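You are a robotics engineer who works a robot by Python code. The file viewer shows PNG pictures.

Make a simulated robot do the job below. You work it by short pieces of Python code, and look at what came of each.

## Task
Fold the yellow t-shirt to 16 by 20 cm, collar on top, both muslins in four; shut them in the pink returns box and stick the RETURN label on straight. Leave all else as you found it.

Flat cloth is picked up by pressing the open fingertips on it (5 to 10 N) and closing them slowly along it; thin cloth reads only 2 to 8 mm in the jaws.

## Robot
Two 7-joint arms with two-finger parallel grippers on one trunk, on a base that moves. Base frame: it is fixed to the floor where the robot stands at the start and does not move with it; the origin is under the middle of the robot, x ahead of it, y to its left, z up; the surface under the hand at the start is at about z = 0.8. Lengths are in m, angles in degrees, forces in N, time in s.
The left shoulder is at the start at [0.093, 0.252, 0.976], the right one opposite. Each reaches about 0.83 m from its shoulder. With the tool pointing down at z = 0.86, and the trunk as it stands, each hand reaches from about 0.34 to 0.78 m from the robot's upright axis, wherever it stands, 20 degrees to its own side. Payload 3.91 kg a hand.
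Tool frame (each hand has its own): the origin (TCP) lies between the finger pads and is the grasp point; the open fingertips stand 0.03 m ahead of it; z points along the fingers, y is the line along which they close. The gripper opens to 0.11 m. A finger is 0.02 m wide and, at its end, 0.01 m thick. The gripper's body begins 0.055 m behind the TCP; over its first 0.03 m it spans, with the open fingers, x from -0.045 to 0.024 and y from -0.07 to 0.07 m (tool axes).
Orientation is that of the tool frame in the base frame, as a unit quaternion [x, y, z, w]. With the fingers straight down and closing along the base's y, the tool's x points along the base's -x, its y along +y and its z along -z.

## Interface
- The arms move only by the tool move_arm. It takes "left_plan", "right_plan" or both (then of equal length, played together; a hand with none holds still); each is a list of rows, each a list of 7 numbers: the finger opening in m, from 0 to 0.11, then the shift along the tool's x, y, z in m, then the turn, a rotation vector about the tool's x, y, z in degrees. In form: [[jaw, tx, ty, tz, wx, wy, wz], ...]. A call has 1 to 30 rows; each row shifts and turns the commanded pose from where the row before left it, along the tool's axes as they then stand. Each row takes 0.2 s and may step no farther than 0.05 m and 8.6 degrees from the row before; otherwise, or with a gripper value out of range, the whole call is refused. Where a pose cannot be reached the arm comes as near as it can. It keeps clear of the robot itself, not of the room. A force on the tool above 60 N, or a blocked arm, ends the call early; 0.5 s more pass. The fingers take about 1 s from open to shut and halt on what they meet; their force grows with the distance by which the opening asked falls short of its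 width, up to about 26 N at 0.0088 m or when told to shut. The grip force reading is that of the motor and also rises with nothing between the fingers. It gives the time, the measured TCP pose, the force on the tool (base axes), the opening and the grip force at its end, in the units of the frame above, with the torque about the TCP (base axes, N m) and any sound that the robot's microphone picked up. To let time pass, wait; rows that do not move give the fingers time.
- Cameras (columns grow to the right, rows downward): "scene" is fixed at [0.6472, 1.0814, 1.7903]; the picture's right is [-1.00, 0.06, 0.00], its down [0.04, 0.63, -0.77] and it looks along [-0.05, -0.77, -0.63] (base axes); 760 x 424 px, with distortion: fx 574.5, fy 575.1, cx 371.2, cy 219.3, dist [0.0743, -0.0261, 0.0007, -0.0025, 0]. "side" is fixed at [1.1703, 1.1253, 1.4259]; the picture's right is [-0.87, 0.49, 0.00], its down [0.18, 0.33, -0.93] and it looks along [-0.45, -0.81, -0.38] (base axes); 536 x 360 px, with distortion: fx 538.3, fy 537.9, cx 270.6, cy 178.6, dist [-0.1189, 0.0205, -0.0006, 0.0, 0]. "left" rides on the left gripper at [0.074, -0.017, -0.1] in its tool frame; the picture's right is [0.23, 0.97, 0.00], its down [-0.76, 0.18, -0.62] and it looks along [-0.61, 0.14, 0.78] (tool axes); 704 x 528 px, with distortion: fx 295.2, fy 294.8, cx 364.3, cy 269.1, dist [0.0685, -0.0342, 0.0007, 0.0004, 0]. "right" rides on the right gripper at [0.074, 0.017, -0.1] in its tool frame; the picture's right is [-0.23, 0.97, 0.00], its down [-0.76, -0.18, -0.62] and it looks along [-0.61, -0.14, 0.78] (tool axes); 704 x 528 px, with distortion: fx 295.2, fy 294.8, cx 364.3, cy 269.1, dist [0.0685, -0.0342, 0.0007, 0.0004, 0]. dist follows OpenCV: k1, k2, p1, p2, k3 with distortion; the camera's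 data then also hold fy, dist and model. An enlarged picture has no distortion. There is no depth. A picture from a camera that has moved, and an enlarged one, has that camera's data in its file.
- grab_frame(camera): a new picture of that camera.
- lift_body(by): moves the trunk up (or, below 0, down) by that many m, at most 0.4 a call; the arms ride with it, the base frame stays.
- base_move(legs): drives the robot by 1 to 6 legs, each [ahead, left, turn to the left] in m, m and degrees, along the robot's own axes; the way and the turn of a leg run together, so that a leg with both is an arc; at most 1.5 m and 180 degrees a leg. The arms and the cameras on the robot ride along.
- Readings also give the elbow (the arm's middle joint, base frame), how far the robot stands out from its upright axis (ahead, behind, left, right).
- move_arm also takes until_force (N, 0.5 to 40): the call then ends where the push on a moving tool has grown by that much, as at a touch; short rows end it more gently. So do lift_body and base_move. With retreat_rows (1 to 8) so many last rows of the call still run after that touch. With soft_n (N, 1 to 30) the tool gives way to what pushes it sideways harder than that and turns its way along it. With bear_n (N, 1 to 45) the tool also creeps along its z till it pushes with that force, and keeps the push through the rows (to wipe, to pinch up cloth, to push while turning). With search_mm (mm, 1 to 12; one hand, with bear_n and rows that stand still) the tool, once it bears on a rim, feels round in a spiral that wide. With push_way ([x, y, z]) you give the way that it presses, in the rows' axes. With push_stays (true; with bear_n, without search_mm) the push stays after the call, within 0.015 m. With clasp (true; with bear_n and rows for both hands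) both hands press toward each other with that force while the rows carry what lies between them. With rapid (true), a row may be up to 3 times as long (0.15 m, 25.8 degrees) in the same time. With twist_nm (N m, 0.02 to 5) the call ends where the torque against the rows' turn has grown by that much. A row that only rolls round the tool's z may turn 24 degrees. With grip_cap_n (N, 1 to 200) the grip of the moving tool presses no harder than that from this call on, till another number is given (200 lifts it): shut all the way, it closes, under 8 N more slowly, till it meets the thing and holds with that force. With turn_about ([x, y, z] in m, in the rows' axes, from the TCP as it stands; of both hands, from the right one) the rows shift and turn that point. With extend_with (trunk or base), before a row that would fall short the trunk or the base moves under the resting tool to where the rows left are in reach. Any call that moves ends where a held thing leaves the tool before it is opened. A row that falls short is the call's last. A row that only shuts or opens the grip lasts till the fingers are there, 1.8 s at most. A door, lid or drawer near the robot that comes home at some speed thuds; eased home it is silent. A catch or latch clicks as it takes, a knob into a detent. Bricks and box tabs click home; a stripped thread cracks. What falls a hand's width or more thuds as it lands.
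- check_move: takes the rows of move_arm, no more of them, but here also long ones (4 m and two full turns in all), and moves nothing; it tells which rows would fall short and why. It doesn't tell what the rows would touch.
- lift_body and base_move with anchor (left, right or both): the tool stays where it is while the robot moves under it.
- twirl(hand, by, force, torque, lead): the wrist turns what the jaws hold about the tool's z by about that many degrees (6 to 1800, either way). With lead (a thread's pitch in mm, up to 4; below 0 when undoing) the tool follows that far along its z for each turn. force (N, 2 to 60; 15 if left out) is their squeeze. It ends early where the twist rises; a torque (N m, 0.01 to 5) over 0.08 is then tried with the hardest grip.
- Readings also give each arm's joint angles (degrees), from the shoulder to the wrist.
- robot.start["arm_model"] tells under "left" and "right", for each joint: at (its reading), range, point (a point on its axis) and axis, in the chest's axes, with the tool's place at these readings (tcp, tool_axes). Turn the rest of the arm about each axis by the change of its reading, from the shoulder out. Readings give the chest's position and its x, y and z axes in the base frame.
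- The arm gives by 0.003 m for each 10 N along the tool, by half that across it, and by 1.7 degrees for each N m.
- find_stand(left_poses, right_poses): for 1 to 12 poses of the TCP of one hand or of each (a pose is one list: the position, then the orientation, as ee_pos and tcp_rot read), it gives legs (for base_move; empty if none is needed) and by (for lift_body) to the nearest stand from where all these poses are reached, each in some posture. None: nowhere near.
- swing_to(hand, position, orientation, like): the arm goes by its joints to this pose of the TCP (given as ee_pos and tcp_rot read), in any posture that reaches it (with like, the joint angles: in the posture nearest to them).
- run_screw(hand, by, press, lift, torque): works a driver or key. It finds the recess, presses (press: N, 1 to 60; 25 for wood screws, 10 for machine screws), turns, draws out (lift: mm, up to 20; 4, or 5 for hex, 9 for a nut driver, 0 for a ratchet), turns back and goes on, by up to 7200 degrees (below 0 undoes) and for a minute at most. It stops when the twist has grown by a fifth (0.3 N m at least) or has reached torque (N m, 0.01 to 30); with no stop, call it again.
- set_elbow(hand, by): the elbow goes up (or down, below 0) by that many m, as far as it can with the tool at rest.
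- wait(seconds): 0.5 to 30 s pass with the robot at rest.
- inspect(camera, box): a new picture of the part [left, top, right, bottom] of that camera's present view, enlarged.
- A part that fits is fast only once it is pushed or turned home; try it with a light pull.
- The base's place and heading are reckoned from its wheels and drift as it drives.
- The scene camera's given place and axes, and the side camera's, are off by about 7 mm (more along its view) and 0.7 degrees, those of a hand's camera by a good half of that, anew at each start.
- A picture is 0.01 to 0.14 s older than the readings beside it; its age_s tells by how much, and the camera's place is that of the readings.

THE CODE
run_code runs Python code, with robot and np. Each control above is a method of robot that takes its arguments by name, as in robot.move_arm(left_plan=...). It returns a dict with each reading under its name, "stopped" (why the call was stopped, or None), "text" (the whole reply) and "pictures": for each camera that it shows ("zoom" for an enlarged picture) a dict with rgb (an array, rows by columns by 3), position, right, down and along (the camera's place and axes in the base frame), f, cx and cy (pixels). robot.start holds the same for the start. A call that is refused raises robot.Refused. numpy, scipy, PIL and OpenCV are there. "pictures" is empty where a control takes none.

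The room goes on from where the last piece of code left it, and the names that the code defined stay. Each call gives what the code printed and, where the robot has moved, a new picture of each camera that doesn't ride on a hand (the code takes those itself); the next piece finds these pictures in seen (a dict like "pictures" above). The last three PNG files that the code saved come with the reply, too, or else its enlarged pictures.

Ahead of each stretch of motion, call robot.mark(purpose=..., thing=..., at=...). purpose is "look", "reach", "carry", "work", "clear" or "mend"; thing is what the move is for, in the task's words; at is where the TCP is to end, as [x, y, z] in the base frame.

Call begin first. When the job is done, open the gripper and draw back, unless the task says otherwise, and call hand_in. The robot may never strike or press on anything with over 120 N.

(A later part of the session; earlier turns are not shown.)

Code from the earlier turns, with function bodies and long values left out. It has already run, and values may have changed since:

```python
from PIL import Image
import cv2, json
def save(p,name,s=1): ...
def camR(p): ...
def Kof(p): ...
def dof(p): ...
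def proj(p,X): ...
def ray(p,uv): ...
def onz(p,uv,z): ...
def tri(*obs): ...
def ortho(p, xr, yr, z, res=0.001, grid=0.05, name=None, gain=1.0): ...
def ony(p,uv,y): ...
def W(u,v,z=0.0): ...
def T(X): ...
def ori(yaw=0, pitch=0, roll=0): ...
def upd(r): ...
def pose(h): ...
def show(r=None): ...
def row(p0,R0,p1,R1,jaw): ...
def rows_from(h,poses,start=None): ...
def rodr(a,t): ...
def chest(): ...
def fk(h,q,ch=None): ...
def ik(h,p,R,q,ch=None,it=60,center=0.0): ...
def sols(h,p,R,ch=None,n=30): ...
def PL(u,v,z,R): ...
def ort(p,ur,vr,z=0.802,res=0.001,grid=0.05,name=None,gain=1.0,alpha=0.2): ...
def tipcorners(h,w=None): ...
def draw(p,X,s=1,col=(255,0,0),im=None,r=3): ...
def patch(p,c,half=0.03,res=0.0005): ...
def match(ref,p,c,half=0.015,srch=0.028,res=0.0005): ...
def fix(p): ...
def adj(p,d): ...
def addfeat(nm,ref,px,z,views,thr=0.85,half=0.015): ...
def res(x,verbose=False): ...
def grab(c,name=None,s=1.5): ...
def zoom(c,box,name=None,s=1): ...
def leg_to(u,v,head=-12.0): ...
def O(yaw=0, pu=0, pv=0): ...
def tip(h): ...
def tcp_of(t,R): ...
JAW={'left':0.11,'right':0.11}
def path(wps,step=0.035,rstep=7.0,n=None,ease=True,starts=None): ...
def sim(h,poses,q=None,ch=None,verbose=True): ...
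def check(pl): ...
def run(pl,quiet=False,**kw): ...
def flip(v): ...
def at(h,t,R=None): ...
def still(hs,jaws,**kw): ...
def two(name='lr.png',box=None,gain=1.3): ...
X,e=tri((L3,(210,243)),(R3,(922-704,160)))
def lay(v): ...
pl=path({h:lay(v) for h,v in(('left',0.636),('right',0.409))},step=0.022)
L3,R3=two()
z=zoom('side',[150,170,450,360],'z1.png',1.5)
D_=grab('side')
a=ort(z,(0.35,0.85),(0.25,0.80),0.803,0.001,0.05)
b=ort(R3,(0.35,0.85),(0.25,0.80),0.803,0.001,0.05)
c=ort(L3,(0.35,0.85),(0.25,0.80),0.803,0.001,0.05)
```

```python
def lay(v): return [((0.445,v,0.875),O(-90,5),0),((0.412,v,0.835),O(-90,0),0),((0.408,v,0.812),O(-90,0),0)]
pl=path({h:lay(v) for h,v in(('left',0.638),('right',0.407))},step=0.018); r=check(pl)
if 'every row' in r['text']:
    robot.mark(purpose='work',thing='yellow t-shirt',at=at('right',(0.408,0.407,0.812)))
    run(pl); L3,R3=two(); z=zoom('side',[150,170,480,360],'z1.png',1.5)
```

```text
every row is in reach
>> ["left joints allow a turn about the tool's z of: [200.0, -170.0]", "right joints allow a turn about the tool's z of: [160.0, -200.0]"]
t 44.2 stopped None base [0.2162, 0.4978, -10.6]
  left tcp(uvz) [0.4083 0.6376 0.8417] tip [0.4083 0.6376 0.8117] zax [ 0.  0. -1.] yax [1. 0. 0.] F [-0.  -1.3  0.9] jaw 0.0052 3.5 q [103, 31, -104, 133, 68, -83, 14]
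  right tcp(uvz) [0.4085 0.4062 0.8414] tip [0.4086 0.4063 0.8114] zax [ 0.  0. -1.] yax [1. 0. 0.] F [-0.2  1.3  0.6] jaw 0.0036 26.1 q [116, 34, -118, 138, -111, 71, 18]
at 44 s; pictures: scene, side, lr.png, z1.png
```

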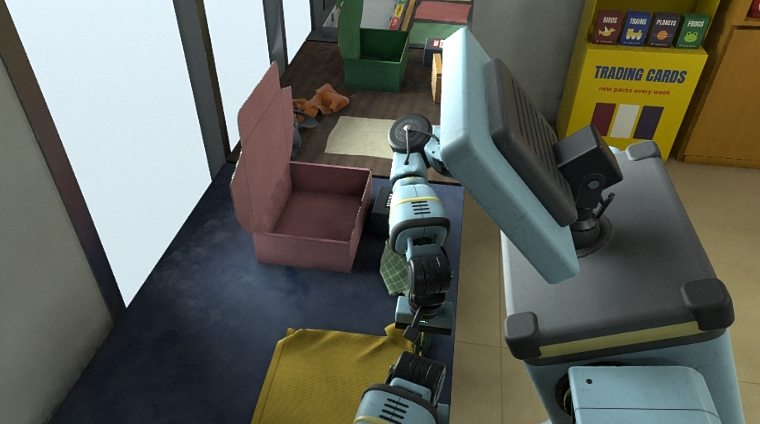

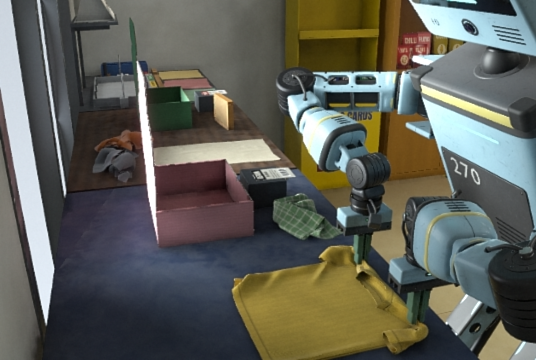

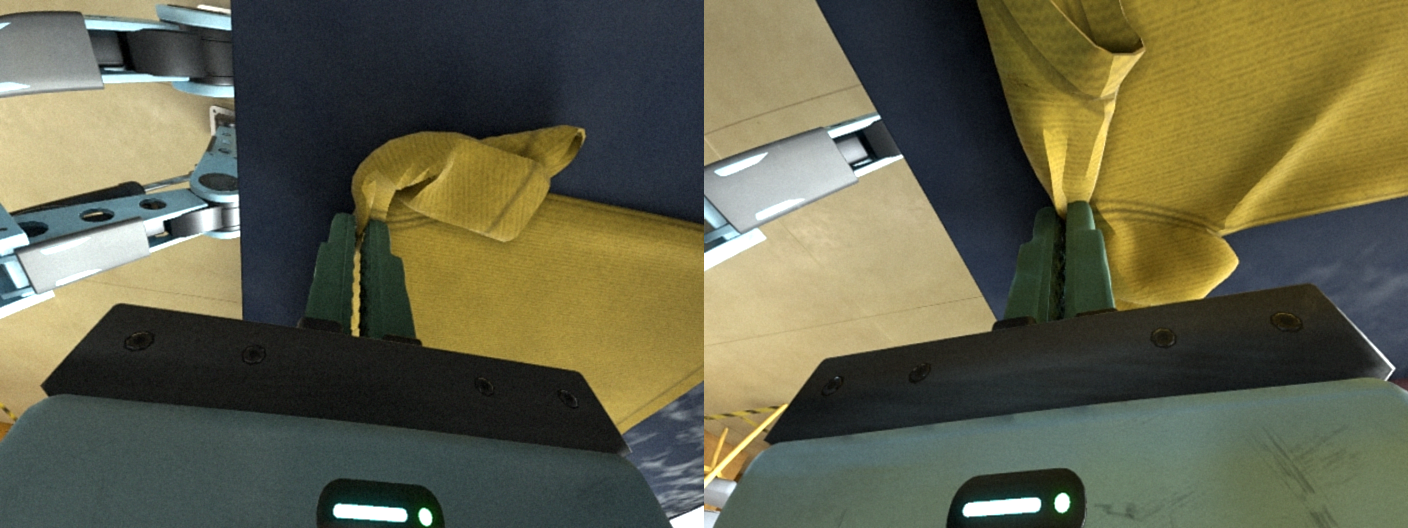

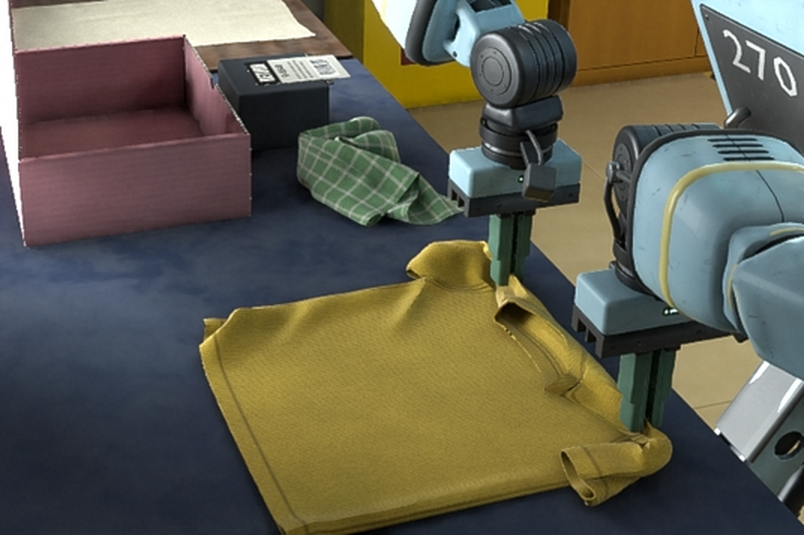

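```python
robot.mark(purpose='clear',thing='yellow t-shirt',at=at('right',(0.45,0.38,0.96)))
pl=path({h:[((0.402,v,0.814),None,0.03),((0.40,v,0.86),None,0.045),((0.46,v2,0.97),None,0.045)] for h,v,v2 in(('left',0.637,0.66),('right',0.407,0.38))},step=0.03)
for h in pl: pl[h]=[(*pose(h),0.02)]+pl[h]
run(pl); L3,R3=two(); z=zoom('side',[200,210,480,360],'z1.png',1.8)
```

```text
>> ["left joints allow a turn about the tool's z of: [170.0, -170.0]", "right joints allow a turn about the tool's z of: [180.0, -170.0]"]
t 46.9 stopped None base [0.2162, 0.4978, -10.6]
  left tcp(uvz) [0.4595 0.66   0.9999] tip [0.4595 0.6598 0.9699] zax [ 0.   -0.01 -1.  ] yax [1. 0. 0.] F [ 0.1 -0.1 -0.3] jaw 0.0447 0.1 q [120, 37, -86, 131, 96, -92, 3]
  right tcp(uvz) [0.4597 0.38   1.0001] tip [0.4598 0.3799 0.9701] zax [ 0. -0. -1.] yax [1. 0. 0.] F [-0.3 -0.4 -0.2] jaw 0.0447 0.1 q [135, 44, -102, 135, -80, 82, 0]
at 47 s; pictures: scene, side, lr.png, z1.png
```

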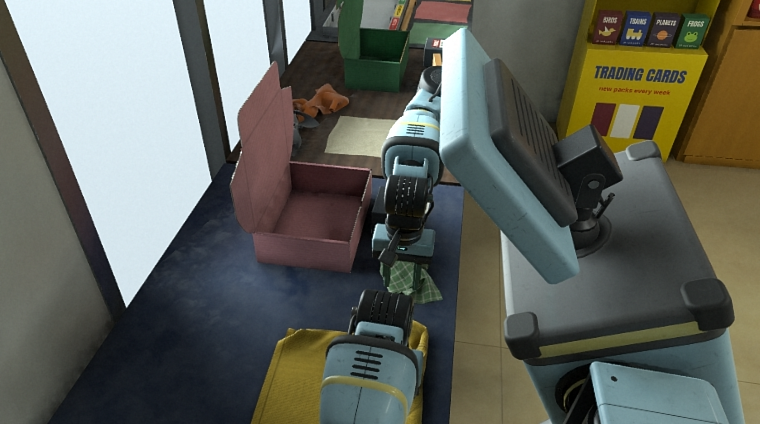

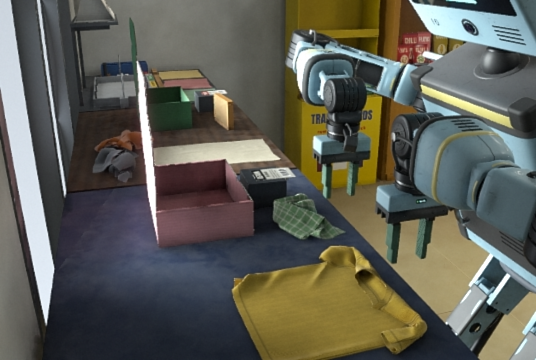

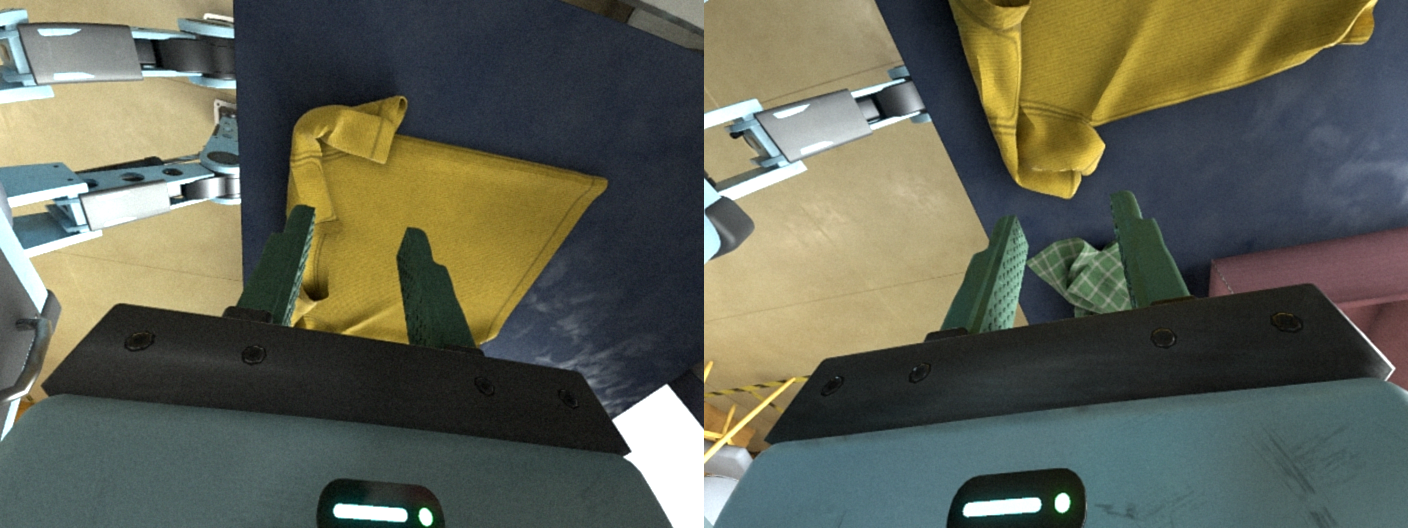

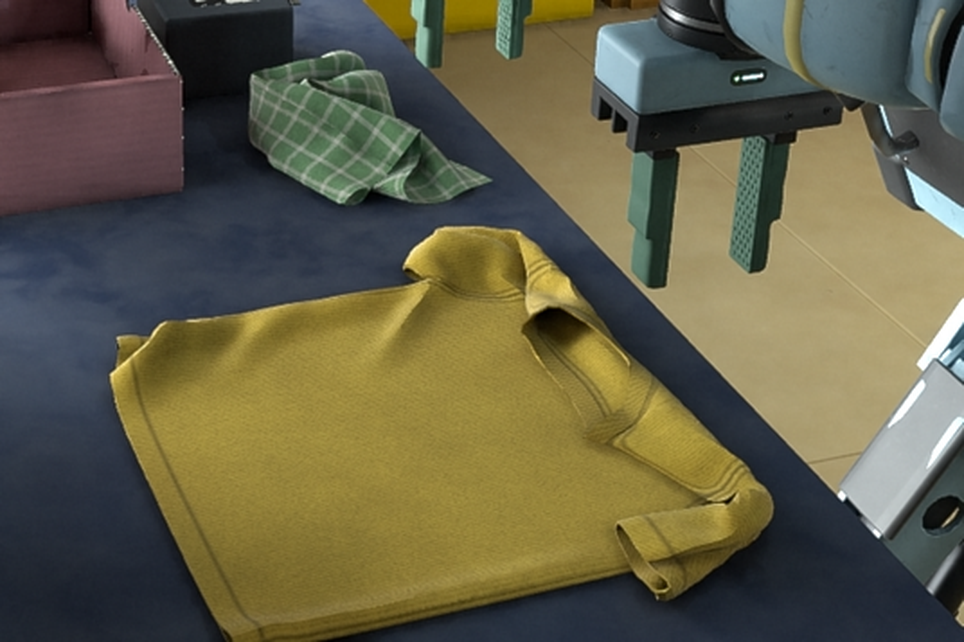

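```python
zl=zoom('left',[270,70,450,205]); zr=zoom('right',[255,70,435,205])
Image.fromarray(np.clip(np.hstack([zl['rgb'],zr['rgb']])*1.3,0,255).astype(np.uint8)).save('z1.png')
zs=zoom('side',[310,235,440,355],'z2.png',2)
a=ort(L3,(0.33,0.78),(0.28,0.76),0.81,0.0007,0.05,gain=1.3); b=ort(R3,(0.33,0.78),(0.28,0.76),0.81,0.0007,0.05,gain=1.3)
Image.fromarray(np.hstack([a,b])).save('o1.png')
```

```text
at 47 s; pictures: z1.png, z2.png, o1.png
```

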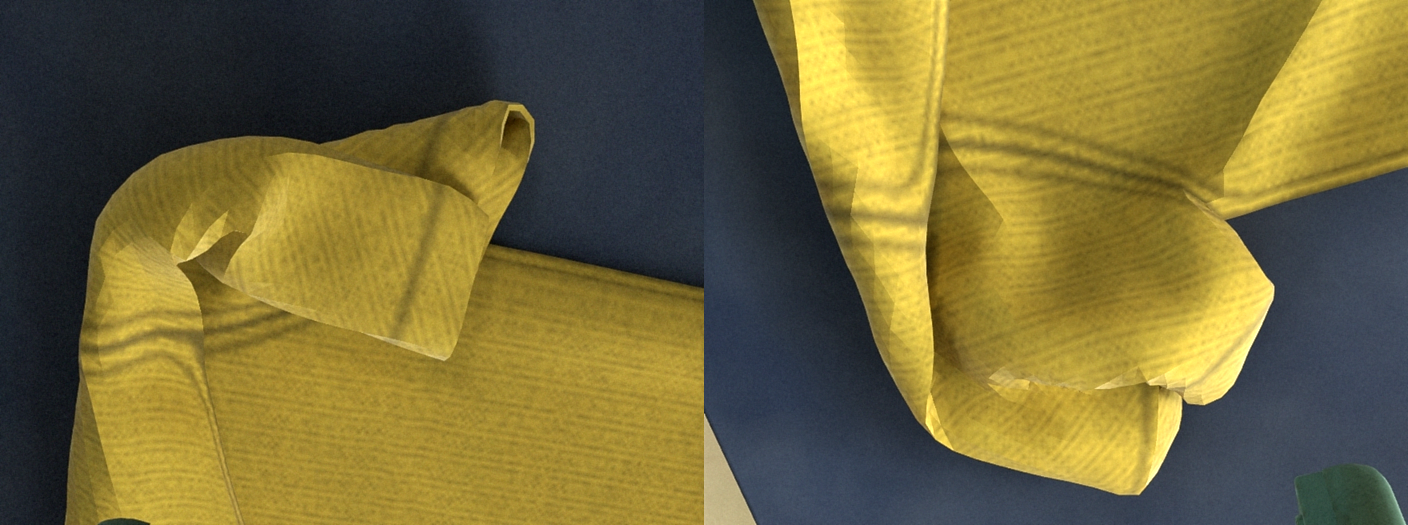

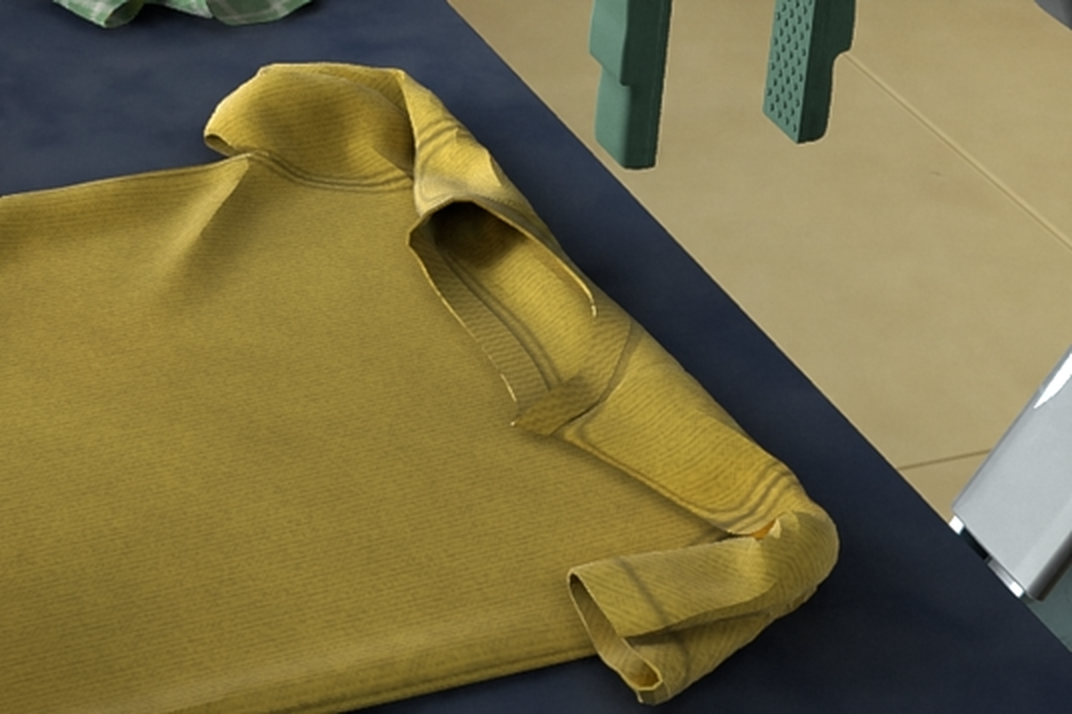

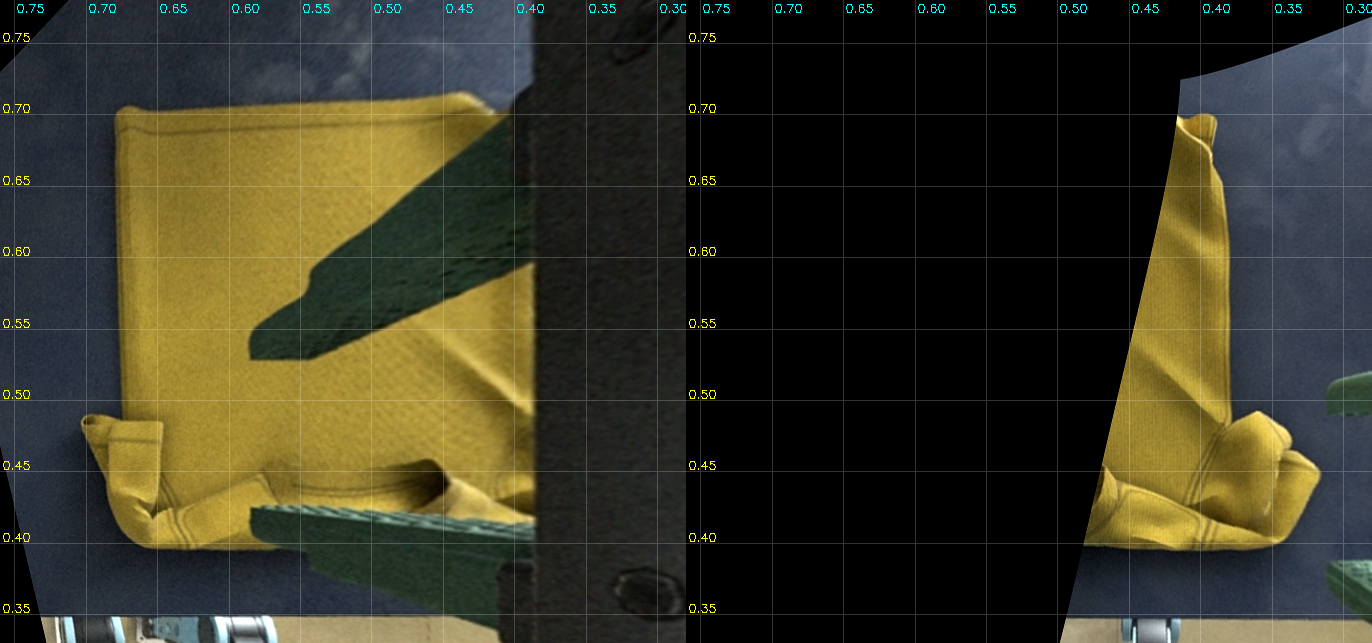

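```python
robot.mark(purpose='mend',thing='yellow t-shirt',at=at('right',(0.675,0.40,0.87)))
pl=path({'left':[((0.62,0.66,0.93),O(-90),0.035),((0.675,0.66,0.87),O(-90),0.03)],'right':[((0.62,0.395,0.93),O(-90),0.035),((0.675,0.40,0.87),O(-90),0.03)]})
check(pl); run(pl); L3,R3=two()
zl=zoom('left',[290,90,470,225]); zr=zoom('right',[260,80,440,215])
Image.fromarray(np.clip(np.hstack([zl['rgb'],zr['rgb']])*1.3,0,255).astype(np.uint8)).save('z1.png')
a=ort(L3,(0.58,0.76),(0.56,0.74),0.804,0.0003,0.02,gain=1.3); b=ort(R3,(0.58,0.76),(0.33,0.51),0.804,0.0003,0.02,gain=1.3)
Image.fromarray(np.hstack([a,b])).save('o1.png')
```

```text
every row is in reach
>> ["left joints allow a turn about the tool's z of: [130.0, -210.0]", "right joints allow a turn about the tool's z of: [210.0, -140.0]"]
t 49.2 stopped None base [0.2162, 0.4979, -10.6]
  left tcp(uvz) [0.6755 0.6596 0.9002] tip [0.6755 0.6597 0.8702] zax [-0.  0. -1.] yax [ 1.   -0.01 -0.  ] F [-0.2  0.2 -0.1] jaw 0.0307 0.1 q [110, 23, -92, 80, 85, -85, -35]
  right tcp(uvz) [0.6751 0.4007 0.9004] tip [0.6752 0.4007 0.8704] zax [ 0. -0. -1.] yax [ 1. -0.  0.] F [-0.3 -0.2  0.4] jaw 0.0307 0.1 q [119, 27, -107, 84, -85, 75, -32]
at 49 s; pictures: scene, side, lr.png, z1.png, o1.png
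```

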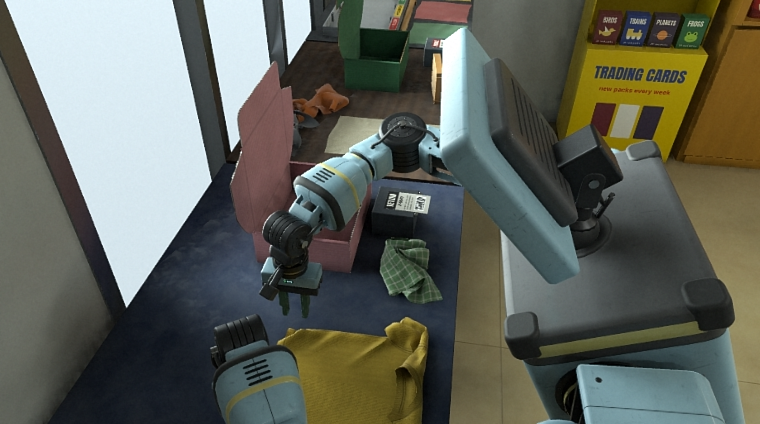

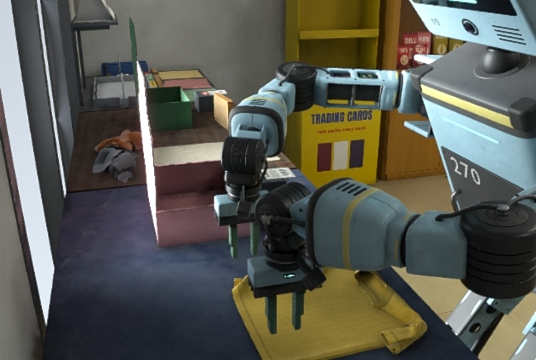

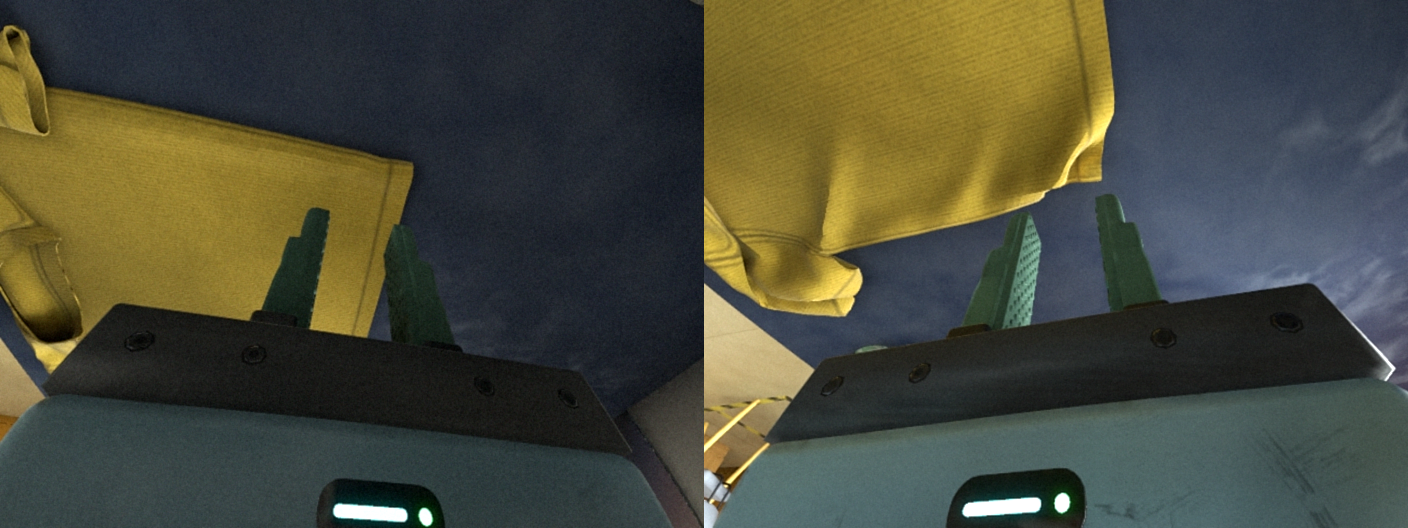

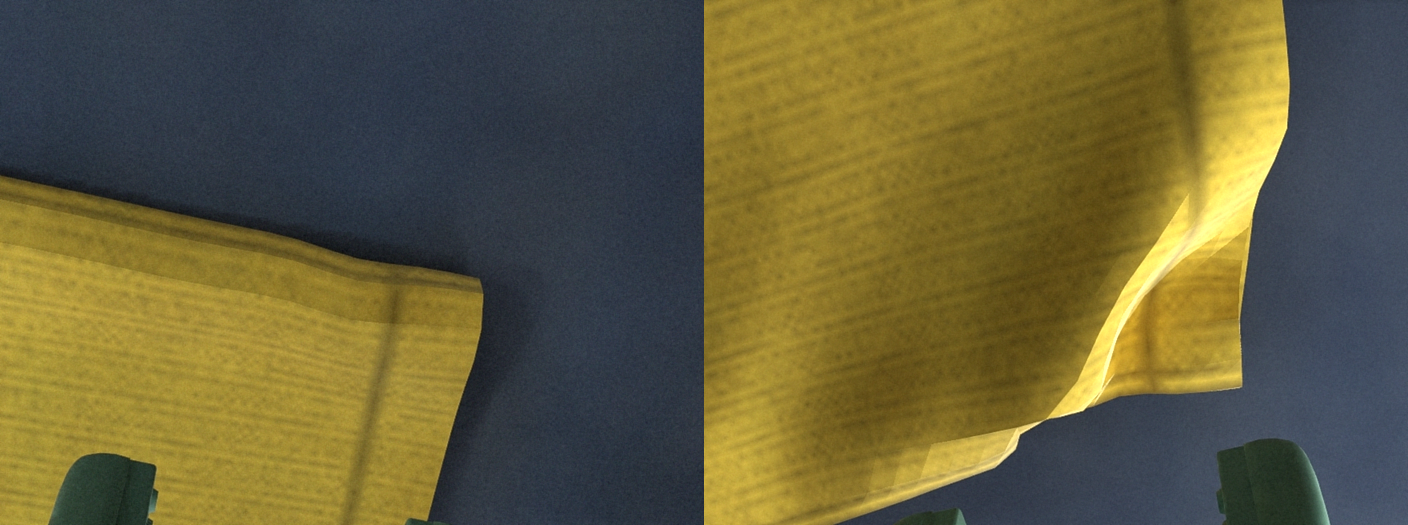

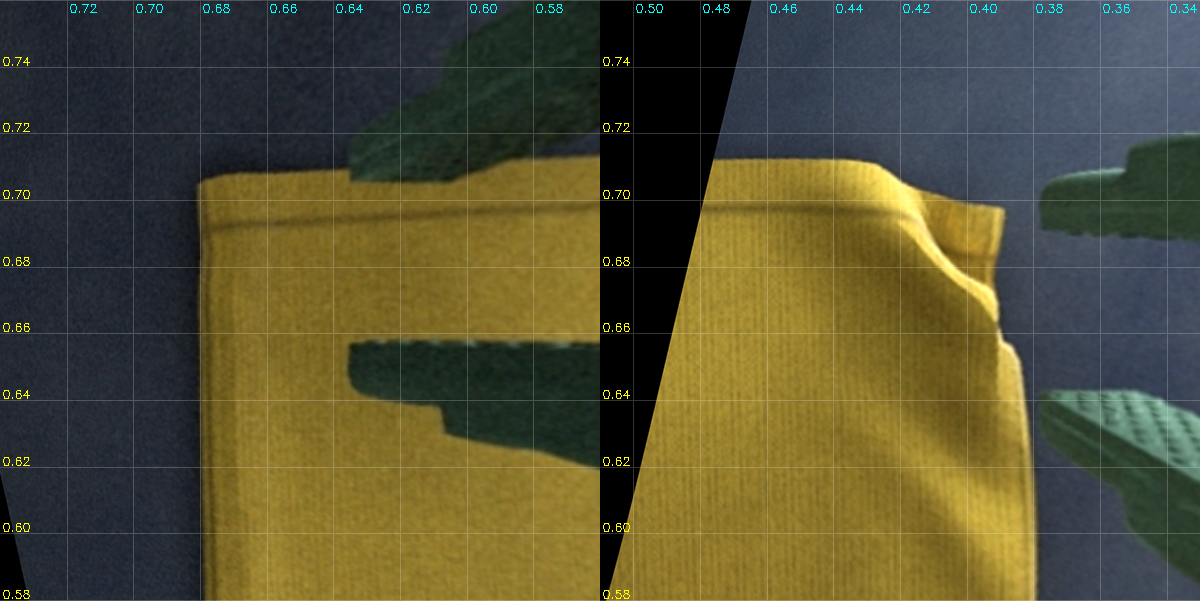

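```python
robot.mark(purpose='mend',thing='yellow t-shirt',at=at('right',(0.762,0.383,0.80)))
pl=path({'left':[((0.690,0.664,0.835),None,0.012),((0.691,0.664,0.812),None,0.0)],'right':[((0.696,0.394,0.835),None,0.012),((0.692,0.397,0.812),None,0.0)]},step=0.022)
run(pl,quiet=True)
def slide(d,n=8,pre=5,f=5,jaw=None,**kw):
    plans={}
    for h,dd in d.items():
        R=pose(h)[1]; t=R.inv().apply(W(*dd)); j=JAW[h] if jaw is None else jaw
        w=np.ones(n); w[0]=w[-1]=0.5; w/=w.sum()
        plans[h+'_plan']=[[j,0,0,0,0,0,0]]*pre+[[j,*map(float,t*x),0,0,0] for x in w]
    r=upd(robot.move_arm(**plans,bear_n=f,**kw)); show(); return r
r=slide({'left':(0.066,-0.001,0),'right':(0.074,-0.013,0)},n=9,pre=5,f=5)
L3,R3=two(); z=zoom('side',[170,210,480,360],'z1.png',1.8)
```

```text
>> ["left joints allow a turn about the tool's z of: [130.0, -210.0]", "right joints allow a turn about the tool's z of: [210.0, -130.0]"]
t 53.8 stopped None base [0.2162, 0.4978, -10.6]
  left tcp(uvz) [0.757  0.6629 0.8302] tip [0.757  0.663  0.8002] zax [-0.  0. -1.] yax [ 1.   -0.01 -0.  ] F [-1.3  0.   5.4] jaw 0.0 20.5 q [103, 6, -92, 40, 84, -79, -57]
  right tcp(uvz) [0.766  0.3848 0.8309] tip [0.766  0.3849 0.8009] zax [-0.  0. -1.] yax [ 1. -0. -0.] F [-1.4 -0.2  3.4] jaw 0.0 20.4 q [108, 13, -105, 45, -83, 74, -56]
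at 54 s; pictures: scene, side, lr.png, z1.png
```

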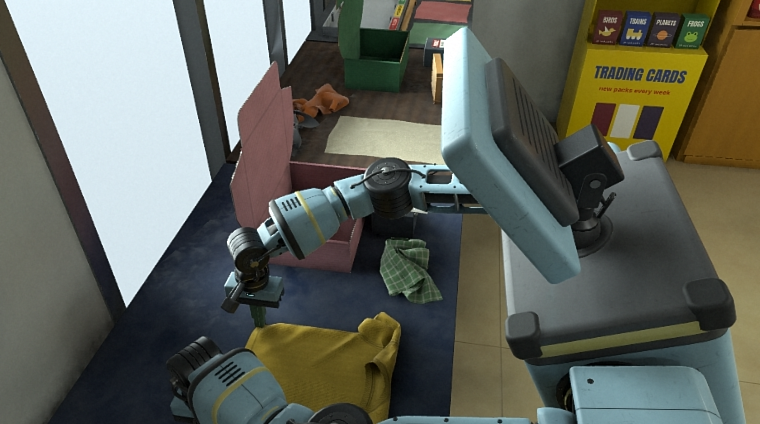

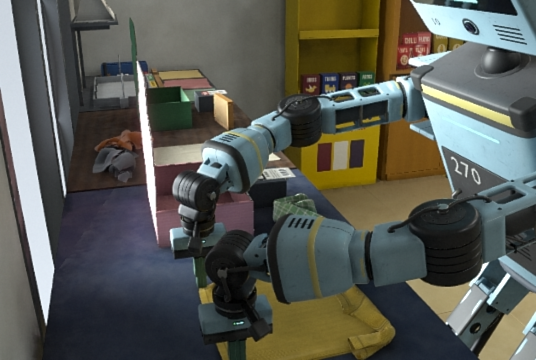

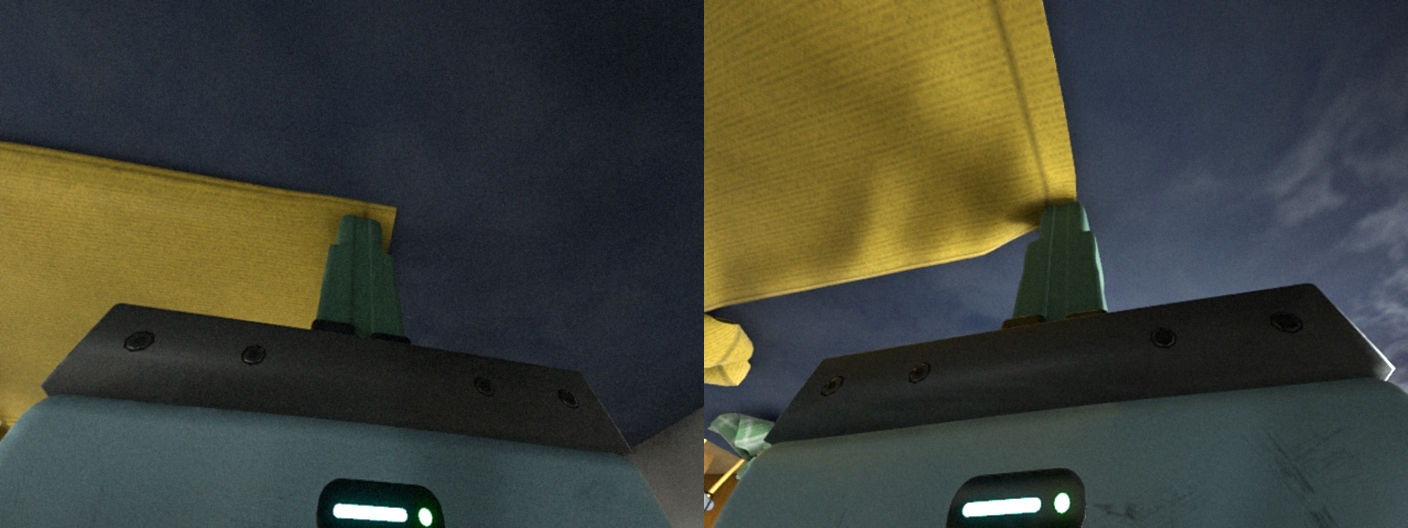

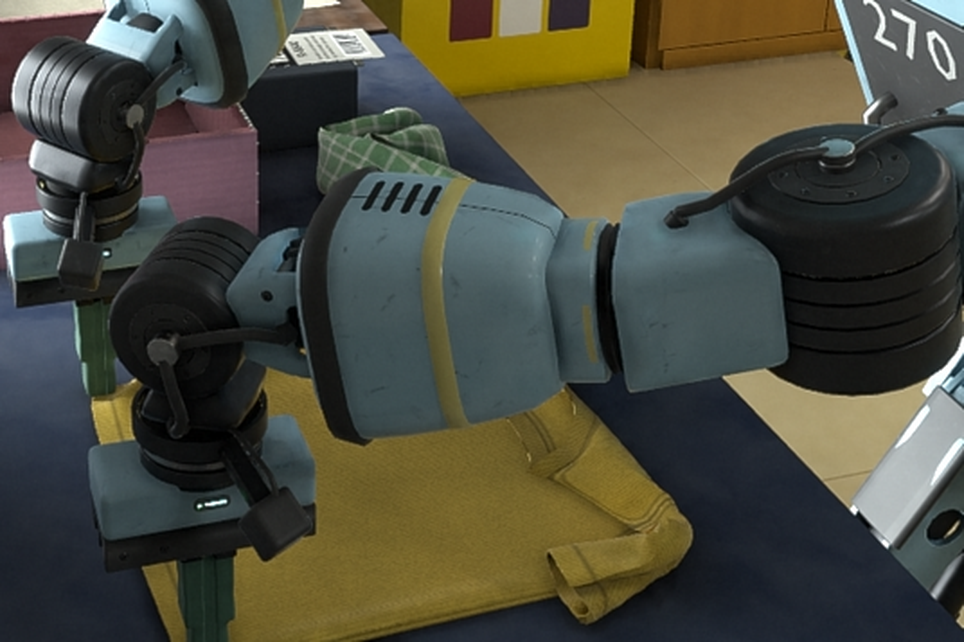

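```python
robot.mark(purpose='mend',thing='yellow t-shirt',at=at('right',(0.52,0.43,0.90)))
pl=path({'left':[((0.752,0.663,0.835),None,0.0),((0.65,0.64,0.89),None,0.03),((0.52,0.615,0.90),None,0.05)],'right':[((0.76,0.385,0.835),None,0.0),((0.65,0.41,0.89),None,0.03),((0.52,0.425,0.90),None,0.05)]})
check(pl); run(pl); L3,R3=two()
zl=zoom('left',[220,100,460,280]); zr=zoom('right',[210,0,450,180])
Image.fromarray(np.clip(np.hstack([zl['rgb'],zr['rgb']])*1.3,0,255).astype(np.uint8)).save('z1.png')
a=ort(L3,(0.42,0.60),(0.42,0.72),0.812,0.0004,0.02,gain=1.3); b=ort(R3,(0.42,0.60),(0.30,0.60),0.812,0.0004,0.02,gain=1.3)
Image.fromarray(np.hstack([a,b])).save('o1.png')
```

```text
every row is in reach
>> ["left joints allow a turn about the tool's z of: [160.0, -180.0]", "right joints allow a turn about the tool's z of: [170.0, -160.0]"]
t 56.7 stopped None base [0.2162, 0.4979, -10.6]
  left tcp(uvz) [0.5197 0.6145 0.9262] tip [0.5197 0.6147 0.8962] zax [-0.    0.01 -1.  ] yax [ 1. -0. -0.] F [ 0.  -0.2  0.1] jaw 0.051 0.0 q [110, 27, -91, 114, 84, -90, -4]
  right tcp(uvz) [0.5197 0.424  0.9273] tip [0.5198 0.4242 0.8973] zax [ 0.    0.01 -1.  ] yax [ 1. -0.  0.] F [ 0.  -0.2  0.1] jaw 0.051 0.0 q [124, 34, -106, 120, -90, 76, -3]
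at 57 s; pictures: scene, side, lr.png, z1.png, o1.png
```

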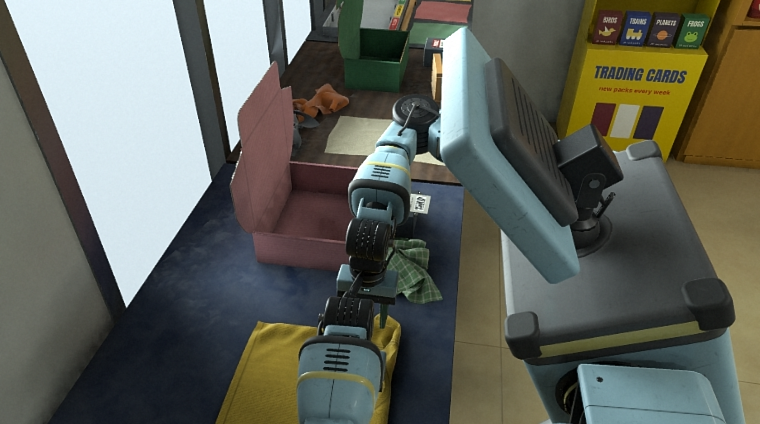

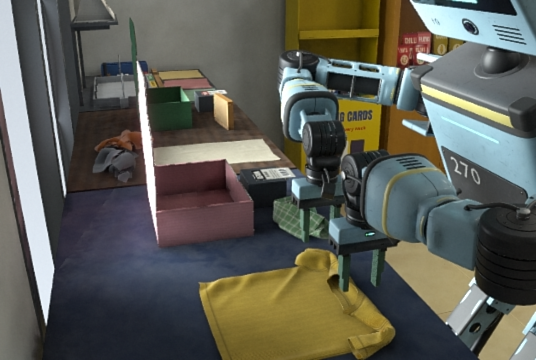

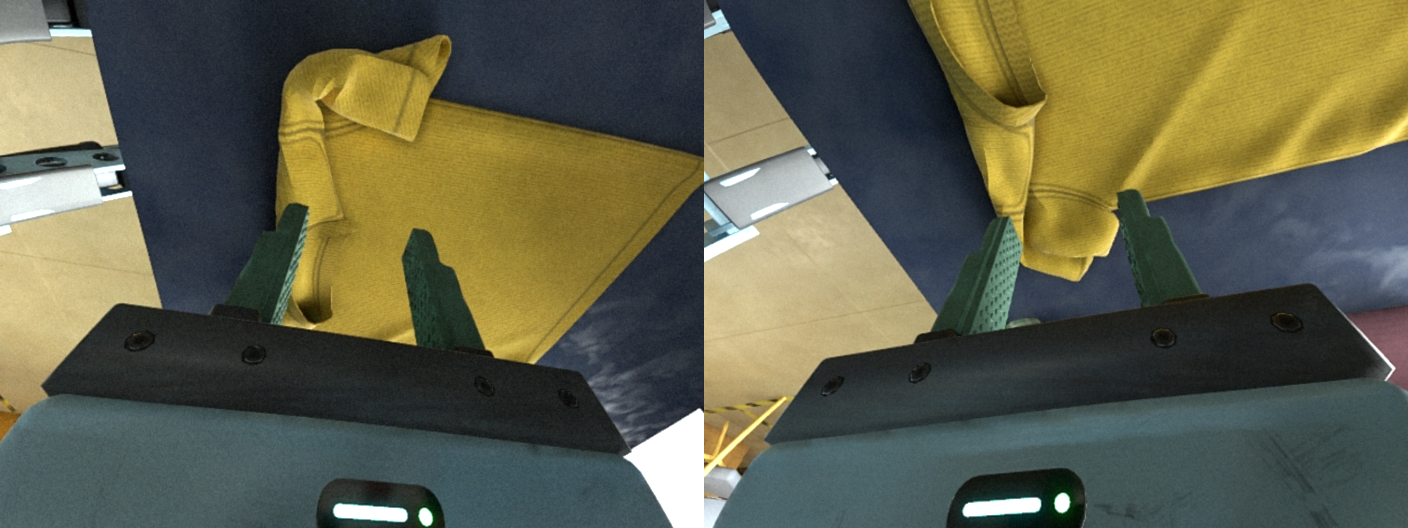

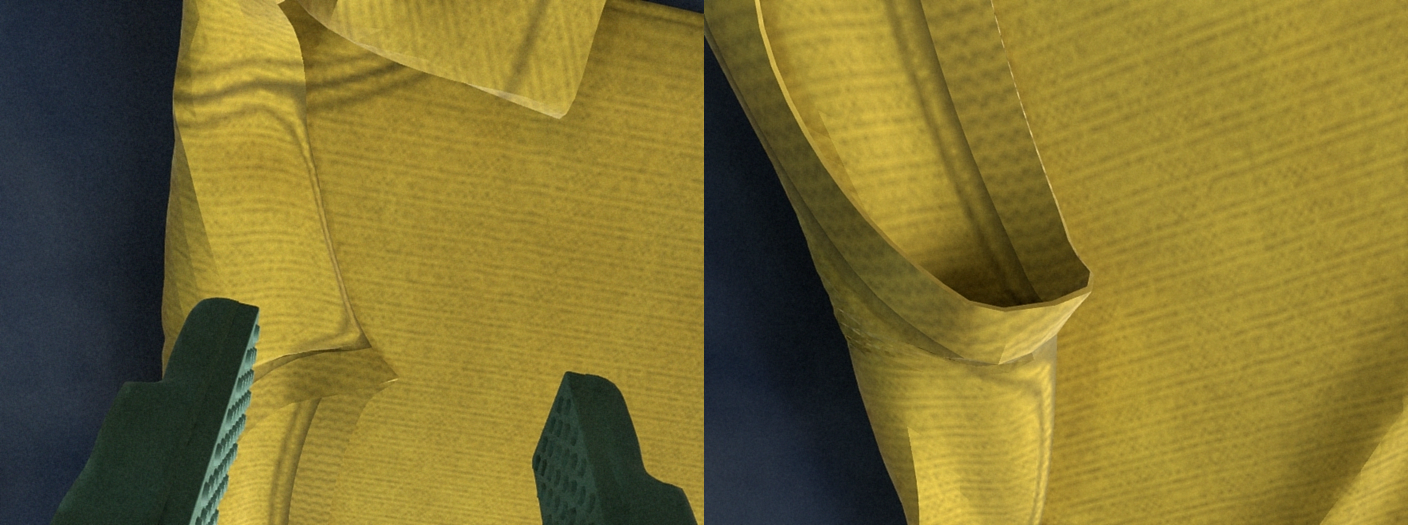

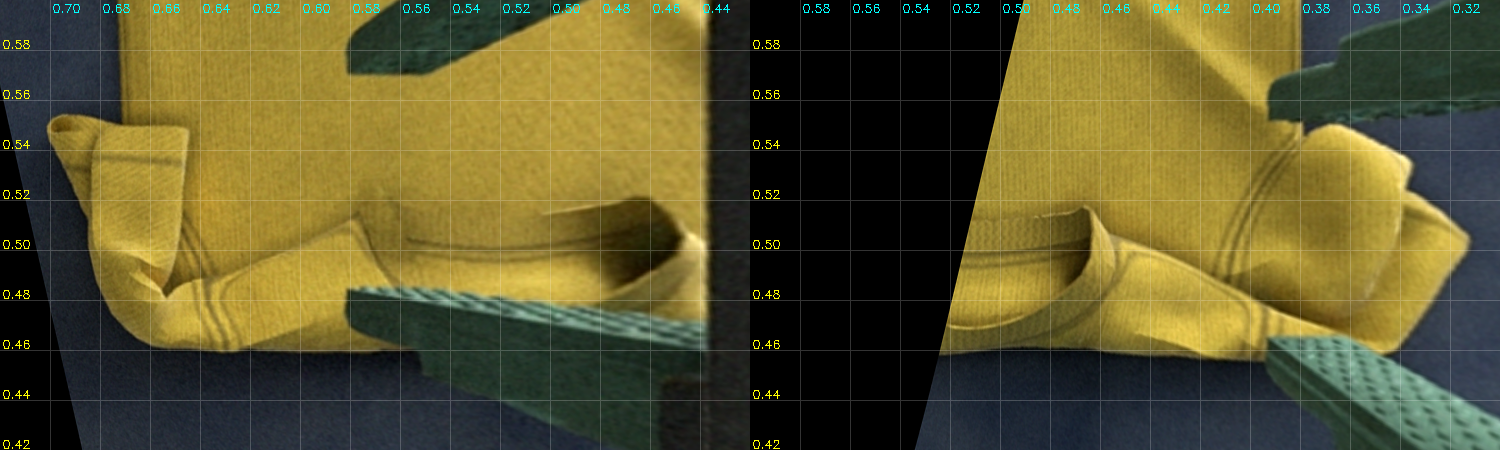

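```python
def byfinger(P_,R,jaw,side=1):  # tip centre such that the inner edge of finger on tool +y (side=1) is at P_
    return np.array(P_)-side*T(R.apply([0,jaw/2,0]))
wp={}
for h,v,pv in(('left',0.603,-6),('right',0.443,8)):
    R=O(-90,-15,pv); wp[h]=[(byfinger((u,v,z),R,0.07),R,0.07) for u,z in[(0.53,0.84),(0.524,0.808),(0.495,0.808),(0.46,0.815),(0.425,0.817),(0.398,0.813)]]
pl=path(wp,step=0.016); print(len(pl['left'])); r=check(pl)
if 'every row' in r['text']:
    robot.mark(purpose='mend',thing='yellow t-shirt',at=[float(x) for x in pl['right'][-1][0]])
    run(pl); L3,R3=two(); z=zoom('side',[170,210,480,360],'z1.png',1.8)
```

```text
16
every row is in reach
>> ["left joints allow a turn about the tool's z of: [180.0, -170.0]", "right joints allow a turn about the tool's z of: [160.0, -180.0]"]
t 60.4 stopped None base [0.2162, 0.4978, -10.6]
  left tcp(uvz) [0.3726 0.6064 0.8503] tip [0.365  0.6032 0.8215] zax [-0.25 -0.11 -0.96] yax [ 0.97 -0.02 -0.25] F [-0.3 -0.2 -0.2] jaw 0.0699 0.1 q [96, 30, -95, 130, 81, -81, 8]
  right tcp(uvz) [0.3714 0.4378 0.8501] tip [0.3637 0.4417 0.8214] zax [-0.26  0.13 -0.96] yax [ 0.97  0.02 -0.26] F [ 0.3 -0.3 -0.2] jaw 0.0699 0.1 q [110, 35, -111, 135, -97, 66, 10]
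at 61 s; pictures: scene, side, lr.png, z1.png
```

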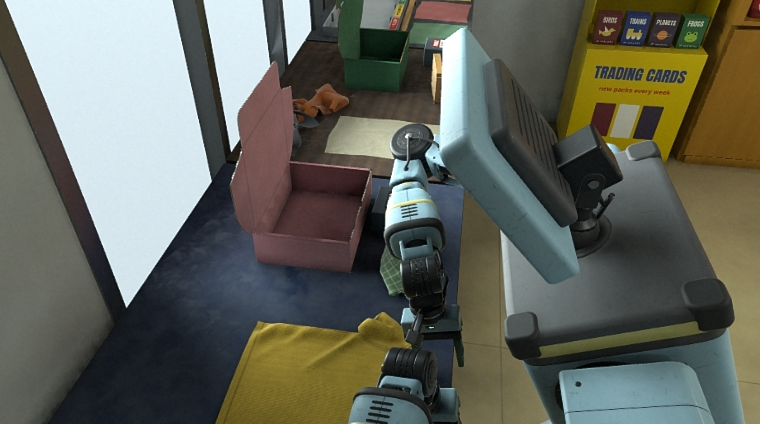

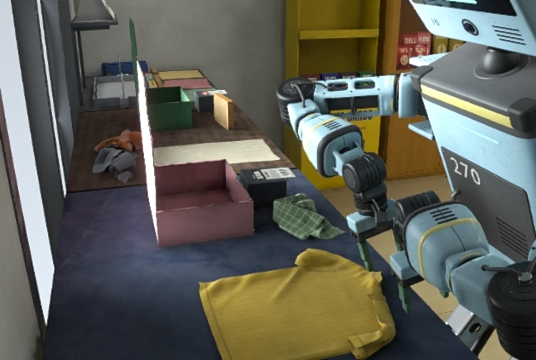

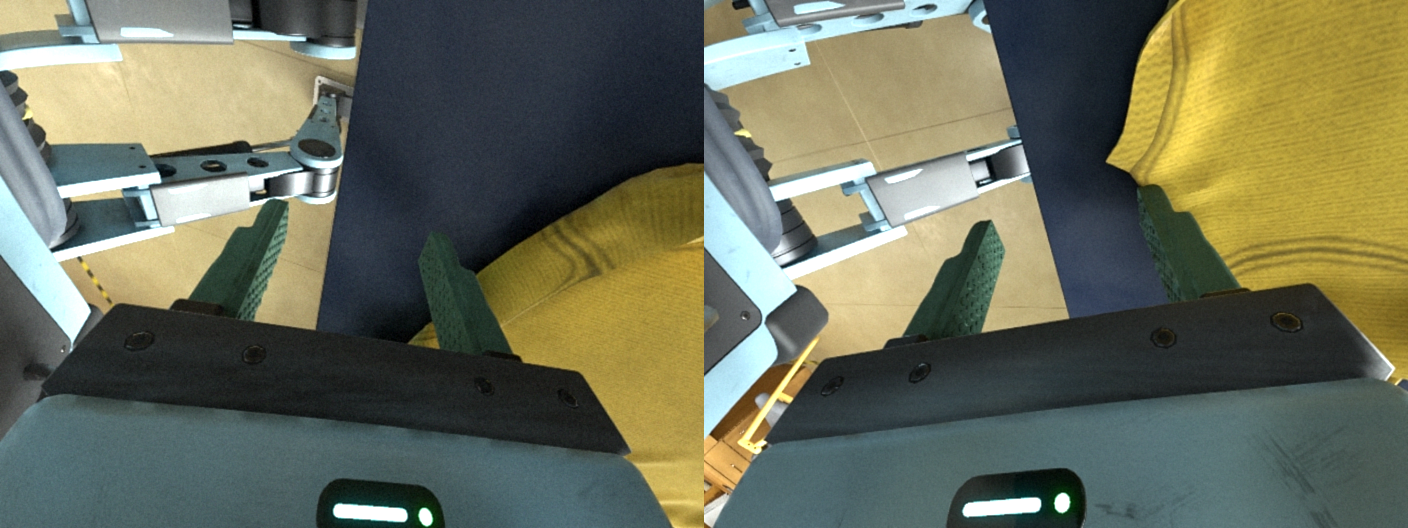

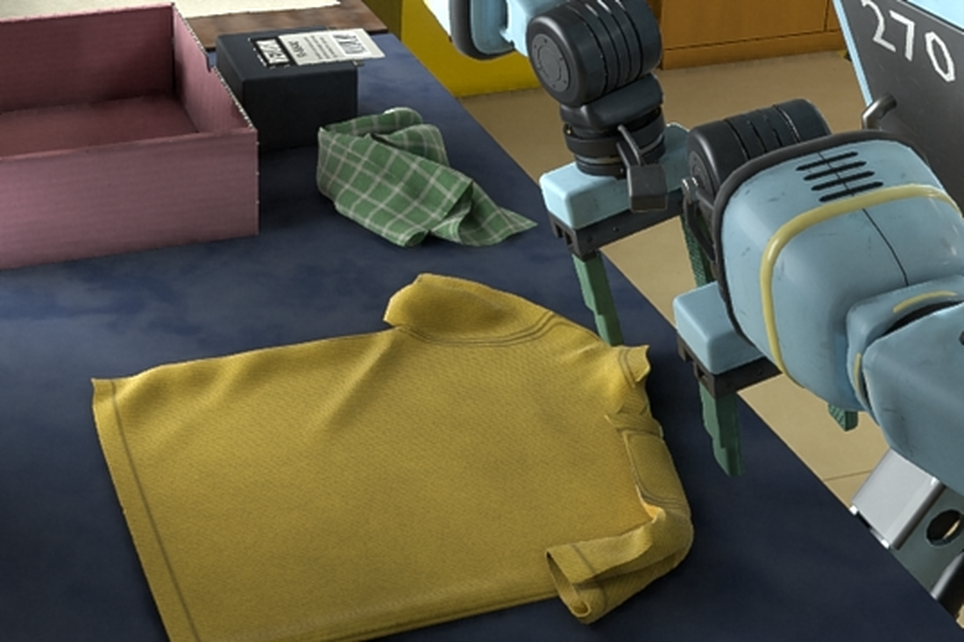

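```python
robot.mark(purpose='mend',thing='yellow t-shirt',at=at('right',(0.50,0.33,0.90),O(-90)))
pl=path({'left':[((0.385,0.607,0.87),O(-90,-12,-4),0.06),((0.52,0.63,0.90),O(-90),0.04)],'right':[((0.385,0.425,0.87),O(-90,-12,5),0.06),((0.50,0.335,0.90),O(-90),0.04)]})
check(pl); run(pl); L3,R3=two()
zl=zoom('left',[220,50,480,245]); zr=zoom('right',[210,30,450,210])
Image.fromarray(np.clip(np.hstack([zl['rgb'],cv2.resize(zr['rgb'],zl['rgb'].shape[1::-1])])*1.3,0,255).astype(np.uint8)).save('z1.png')
a=ort(L3,(0.38,0.60),(0.46,0.74),0.812,0.0004,0.02,gain=1.3); b=ort(R3,(0.38,0.60),(0.26,0.50),0.808,0.0004,0.02,gain=1.3)
Image.fromarray(np.hstack([a,b])).save('o1.png')
```

```text
every row is in reach
>> ["left joints allow a turn about the tool's z of: [160.0, -180.0]", "right joints allow a turn about the tool's z of: [180.0, -160.0]"]
t 63.0 stopped None base [0.2162, 0.4978, -10.6]
  left tcp(uvz) [0.5203 0.6298 0.9297] tip [0.5202 0.6301 0.8997] zax [-0.    0.01 -1.  ] yax [ 1.  0. -0.] F [0.3 0.2 0.1] jaw 0.039 0.0 q [110, 30, -89, 116, 85, -91, -5]
  right tcp(uvz) [0.5012 0.3347 0.9303] tip [0.5011 0.3347 0.9003] zax [-0. -0. -1.] yax [ 1. -0. -0.] F [ 0.2 -0.3  0.1] jaw 0.039 0.1 q [126, 51, -108, 129, -91, 78, -12]
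at 63 s; pictures: scene, side, lr.png, z1.png, o1.png
```

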